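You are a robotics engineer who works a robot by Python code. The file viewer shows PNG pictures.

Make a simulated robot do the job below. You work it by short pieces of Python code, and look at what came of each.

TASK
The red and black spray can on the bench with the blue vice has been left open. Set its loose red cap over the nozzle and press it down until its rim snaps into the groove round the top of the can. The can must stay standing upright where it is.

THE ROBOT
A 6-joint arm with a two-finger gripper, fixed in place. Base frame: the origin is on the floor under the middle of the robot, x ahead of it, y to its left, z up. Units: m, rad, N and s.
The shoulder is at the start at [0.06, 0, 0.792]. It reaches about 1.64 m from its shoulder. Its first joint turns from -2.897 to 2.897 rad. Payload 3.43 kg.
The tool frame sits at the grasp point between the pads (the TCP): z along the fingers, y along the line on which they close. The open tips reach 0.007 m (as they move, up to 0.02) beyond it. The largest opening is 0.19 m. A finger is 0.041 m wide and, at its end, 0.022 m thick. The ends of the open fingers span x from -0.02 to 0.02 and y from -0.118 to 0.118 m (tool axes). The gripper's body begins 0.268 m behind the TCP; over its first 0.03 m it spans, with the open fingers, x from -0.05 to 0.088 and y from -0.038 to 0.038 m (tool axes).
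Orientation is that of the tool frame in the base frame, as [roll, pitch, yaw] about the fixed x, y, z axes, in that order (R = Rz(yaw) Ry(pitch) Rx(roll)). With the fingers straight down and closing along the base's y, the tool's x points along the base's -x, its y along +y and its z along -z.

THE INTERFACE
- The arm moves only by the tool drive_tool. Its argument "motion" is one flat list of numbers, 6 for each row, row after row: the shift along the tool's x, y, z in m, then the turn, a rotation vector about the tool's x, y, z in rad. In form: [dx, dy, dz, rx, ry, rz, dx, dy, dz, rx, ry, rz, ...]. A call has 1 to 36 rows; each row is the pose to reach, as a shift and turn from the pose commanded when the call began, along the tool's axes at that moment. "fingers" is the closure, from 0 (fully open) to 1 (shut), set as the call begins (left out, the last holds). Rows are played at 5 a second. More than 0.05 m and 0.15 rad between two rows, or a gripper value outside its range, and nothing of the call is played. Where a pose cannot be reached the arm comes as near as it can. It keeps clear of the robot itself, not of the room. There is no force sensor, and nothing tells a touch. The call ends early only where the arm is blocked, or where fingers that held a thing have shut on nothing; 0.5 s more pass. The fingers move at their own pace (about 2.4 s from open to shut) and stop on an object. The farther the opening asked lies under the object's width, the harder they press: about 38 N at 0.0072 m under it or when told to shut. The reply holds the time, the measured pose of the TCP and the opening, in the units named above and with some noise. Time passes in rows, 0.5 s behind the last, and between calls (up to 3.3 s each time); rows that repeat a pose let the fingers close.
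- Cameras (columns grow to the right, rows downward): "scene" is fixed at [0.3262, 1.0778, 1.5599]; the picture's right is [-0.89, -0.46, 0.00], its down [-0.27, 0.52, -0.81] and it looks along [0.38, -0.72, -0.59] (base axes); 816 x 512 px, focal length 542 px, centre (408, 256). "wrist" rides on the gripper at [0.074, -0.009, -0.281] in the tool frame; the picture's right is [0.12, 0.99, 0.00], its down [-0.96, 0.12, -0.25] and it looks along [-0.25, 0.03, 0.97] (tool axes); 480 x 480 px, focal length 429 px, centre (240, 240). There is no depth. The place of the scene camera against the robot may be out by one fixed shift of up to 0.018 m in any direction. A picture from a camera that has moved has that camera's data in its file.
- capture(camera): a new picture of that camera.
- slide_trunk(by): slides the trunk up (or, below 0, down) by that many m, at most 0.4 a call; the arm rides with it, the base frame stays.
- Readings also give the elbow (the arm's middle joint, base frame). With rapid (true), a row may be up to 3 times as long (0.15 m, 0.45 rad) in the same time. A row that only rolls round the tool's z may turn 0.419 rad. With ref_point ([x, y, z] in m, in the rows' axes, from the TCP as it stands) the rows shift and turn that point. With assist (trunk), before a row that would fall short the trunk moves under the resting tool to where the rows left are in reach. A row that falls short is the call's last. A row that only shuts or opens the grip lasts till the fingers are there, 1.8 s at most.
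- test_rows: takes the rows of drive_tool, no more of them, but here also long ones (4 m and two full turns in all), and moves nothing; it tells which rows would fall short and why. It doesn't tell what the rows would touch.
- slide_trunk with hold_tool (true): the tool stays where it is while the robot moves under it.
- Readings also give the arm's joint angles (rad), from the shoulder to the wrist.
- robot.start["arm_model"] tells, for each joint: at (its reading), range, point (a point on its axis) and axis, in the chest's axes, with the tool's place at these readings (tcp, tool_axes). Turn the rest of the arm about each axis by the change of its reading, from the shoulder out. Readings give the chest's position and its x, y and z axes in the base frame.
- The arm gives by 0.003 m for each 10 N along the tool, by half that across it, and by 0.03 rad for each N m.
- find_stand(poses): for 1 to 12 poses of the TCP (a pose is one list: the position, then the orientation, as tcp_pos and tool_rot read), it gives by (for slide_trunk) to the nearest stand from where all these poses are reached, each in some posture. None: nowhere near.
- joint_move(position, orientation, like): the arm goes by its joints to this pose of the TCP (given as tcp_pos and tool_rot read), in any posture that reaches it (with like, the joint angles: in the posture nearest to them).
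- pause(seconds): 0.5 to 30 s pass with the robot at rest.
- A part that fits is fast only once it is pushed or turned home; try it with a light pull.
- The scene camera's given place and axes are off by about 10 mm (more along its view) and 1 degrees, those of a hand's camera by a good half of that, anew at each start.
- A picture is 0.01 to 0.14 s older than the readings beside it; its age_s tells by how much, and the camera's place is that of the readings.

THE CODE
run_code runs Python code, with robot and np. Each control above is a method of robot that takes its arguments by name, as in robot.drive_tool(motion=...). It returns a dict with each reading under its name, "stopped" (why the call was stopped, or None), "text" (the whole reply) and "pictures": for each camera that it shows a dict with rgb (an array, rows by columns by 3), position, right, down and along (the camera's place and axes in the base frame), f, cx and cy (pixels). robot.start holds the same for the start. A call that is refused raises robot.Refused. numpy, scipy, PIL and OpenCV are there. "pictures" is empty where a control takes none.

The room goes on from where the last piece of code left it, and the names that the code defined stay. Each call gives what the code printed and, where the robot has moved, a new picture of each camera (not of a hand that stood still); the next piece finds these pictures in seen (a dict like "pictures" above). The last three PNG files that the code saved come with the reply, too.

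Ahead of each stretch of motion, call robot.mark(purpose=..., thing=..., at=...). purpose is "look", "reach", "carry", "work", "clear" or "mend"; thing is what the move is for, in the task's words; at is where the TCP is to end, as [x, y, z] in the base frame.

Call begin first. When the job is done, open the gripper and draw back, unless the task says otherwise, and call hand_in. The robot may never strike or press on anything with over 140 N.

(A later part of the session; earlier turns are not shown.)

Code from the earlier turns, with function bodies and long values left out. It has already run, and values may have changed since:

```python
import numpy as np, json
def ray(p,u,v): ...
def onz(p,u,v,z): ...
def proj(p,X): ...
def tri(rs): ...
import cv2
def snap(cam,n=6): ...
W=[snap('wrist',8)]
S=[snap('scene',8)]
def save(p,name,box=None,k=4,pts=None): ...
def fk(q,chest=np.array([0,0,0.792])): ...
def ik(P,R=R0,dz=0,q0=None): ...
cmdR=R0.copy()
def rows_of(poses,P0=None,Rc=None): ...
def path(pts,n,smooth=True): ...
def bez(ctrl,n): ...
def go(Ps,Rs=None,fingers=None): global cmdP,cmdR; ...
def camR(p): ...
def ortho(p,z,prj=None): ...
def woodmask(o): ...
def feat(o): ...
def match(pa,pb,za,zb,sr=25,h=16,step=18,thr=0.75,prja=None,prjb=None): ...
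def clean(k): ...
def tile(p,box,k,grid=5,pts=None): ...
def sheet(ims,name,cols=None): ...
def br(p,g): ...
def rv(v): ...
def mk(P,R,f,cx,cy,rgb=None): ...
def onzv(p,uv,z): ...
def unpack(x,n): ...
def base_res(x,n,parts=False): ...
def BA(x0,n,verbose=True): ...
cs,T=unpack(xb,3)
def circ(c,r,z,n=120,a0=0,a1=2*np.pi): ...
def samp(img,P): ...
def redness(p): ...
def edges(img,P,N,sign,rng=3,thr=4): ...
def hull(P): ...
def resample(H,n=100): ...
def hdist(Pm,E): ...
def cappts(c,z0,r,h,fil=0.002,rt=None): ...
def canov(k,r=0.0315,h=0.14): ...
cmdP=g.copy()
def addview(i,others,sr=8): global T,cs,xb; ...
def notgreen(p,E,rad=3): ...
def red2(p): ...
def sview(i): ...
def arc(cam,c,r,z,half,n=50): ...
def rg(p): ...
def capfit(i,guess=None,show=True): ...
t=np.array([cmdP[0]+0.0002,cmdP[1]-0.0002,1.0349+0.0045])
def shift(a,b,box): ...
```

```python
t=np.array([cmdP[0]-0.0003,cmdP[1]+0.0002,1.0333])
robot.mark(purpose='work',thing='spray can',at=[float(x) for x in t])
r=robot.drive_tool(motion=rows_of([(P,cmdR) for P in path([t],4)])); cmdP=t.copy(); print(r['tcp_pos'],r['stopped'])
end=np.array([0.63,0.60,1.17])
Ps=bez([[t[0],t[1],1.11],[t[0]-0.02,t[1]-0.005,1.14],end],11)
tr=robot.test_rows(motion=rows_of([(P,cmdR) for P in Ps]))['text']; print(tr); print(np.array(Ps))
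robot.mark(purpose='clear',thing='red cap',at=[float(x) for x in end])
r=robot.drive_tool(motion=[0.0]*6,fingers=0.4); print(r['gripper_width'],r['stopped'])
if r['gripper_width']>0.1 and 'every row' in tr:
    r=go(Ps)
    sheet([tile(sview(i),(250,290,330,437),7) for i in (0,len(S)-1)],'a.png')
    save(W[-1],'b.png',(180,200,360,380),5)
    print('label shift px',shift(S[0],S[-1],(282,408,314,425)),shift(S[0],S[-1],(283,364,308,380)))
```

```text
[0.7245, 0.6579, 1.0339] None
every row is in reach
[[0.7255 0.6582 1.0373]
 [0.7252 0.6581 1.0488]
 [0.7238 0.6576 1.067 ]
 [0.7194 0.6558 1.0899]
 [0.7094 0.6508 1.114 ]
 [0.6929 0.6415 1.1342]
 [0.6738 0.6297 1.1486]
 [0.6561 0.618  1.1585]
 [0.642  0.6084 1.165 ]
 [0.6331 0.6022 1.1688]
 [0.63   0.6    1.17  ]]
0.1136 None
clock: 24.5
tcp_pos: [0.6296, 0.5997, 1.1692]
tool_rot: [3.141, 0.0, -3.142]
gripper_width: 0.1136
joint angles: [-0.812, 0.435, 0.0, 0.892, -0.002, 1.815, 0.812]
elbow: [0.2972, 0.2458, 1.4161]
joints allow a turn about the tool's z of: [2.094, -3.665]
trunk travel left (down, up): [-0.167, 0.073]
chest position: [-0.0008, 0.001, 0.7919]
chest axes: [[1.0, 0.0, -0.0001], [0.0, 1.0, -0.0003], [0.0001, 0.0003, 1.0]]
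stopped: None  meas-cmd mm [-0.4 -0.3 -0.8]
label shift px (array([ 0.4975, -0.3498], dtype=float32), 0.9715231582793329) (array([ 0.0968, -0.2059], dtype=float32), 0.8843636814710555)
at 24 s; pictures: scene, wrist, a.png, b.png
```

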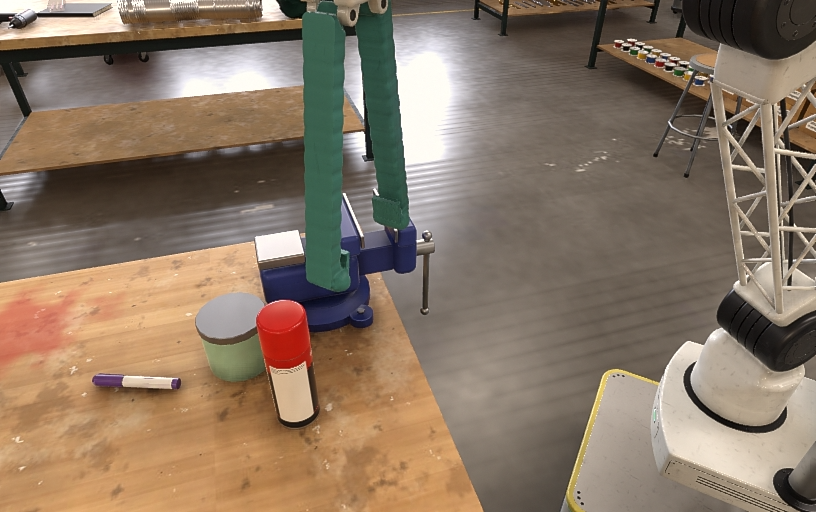

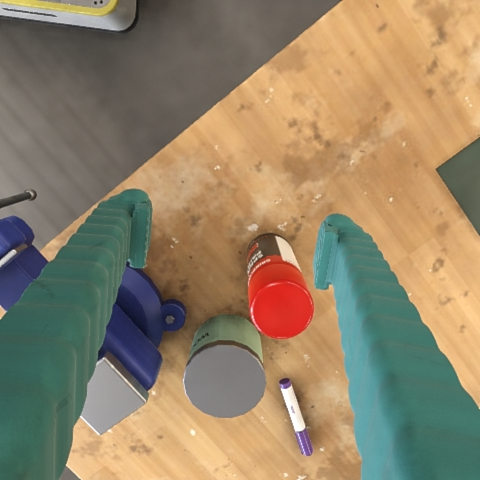

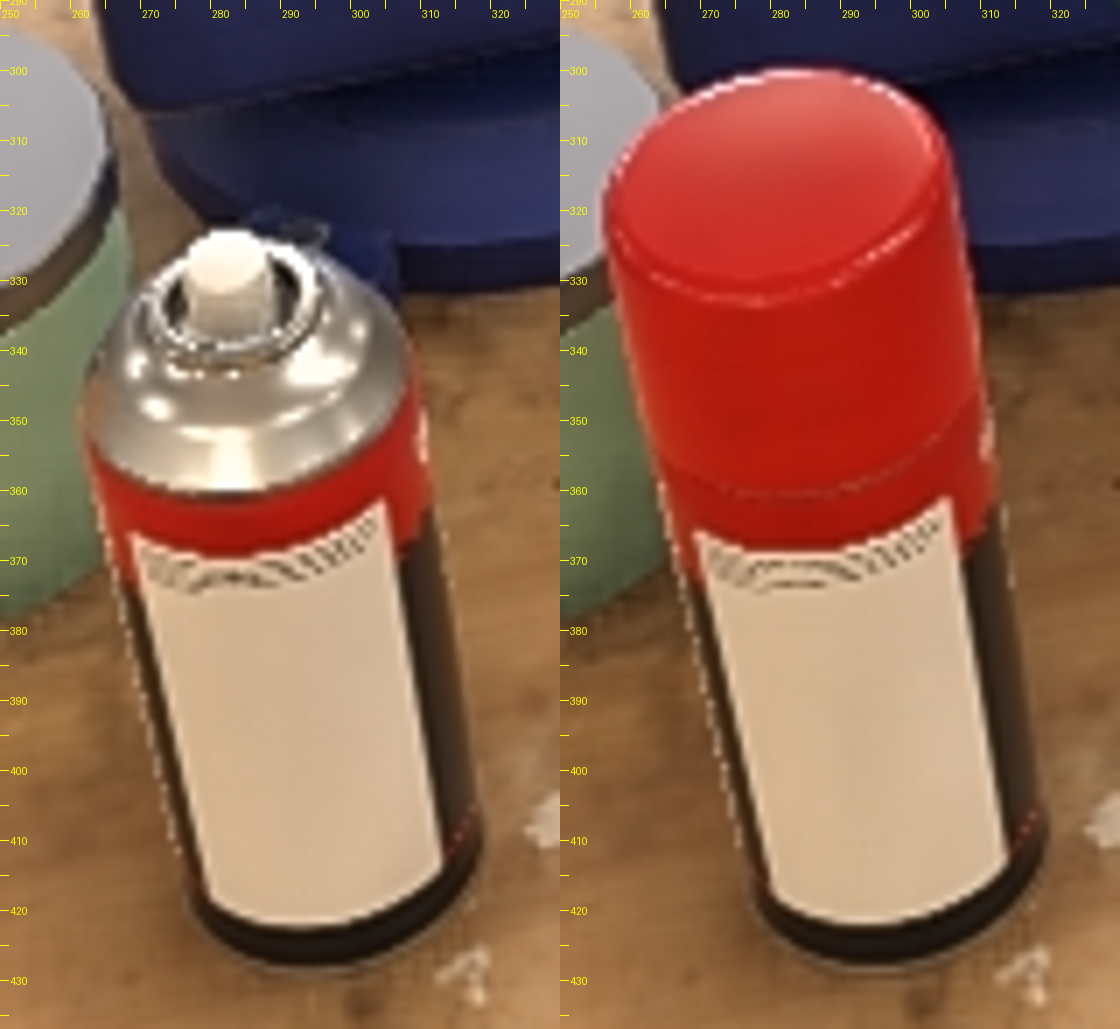

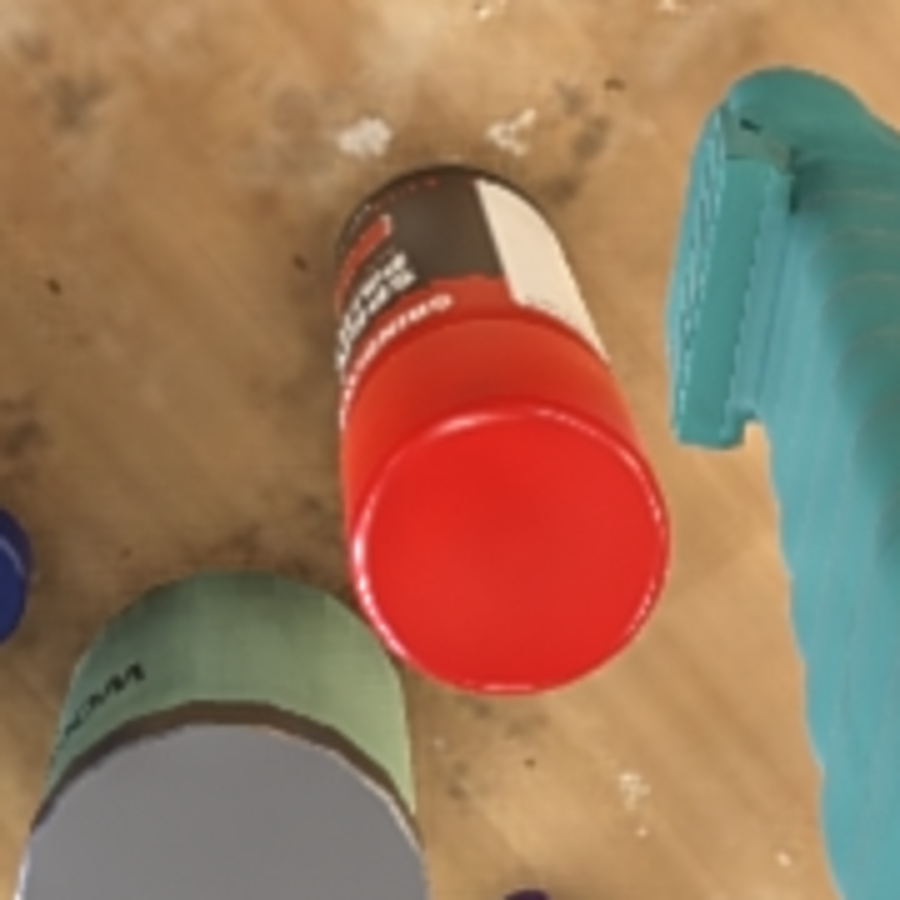

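Request:
hand_in()

```text
Handed in.
```

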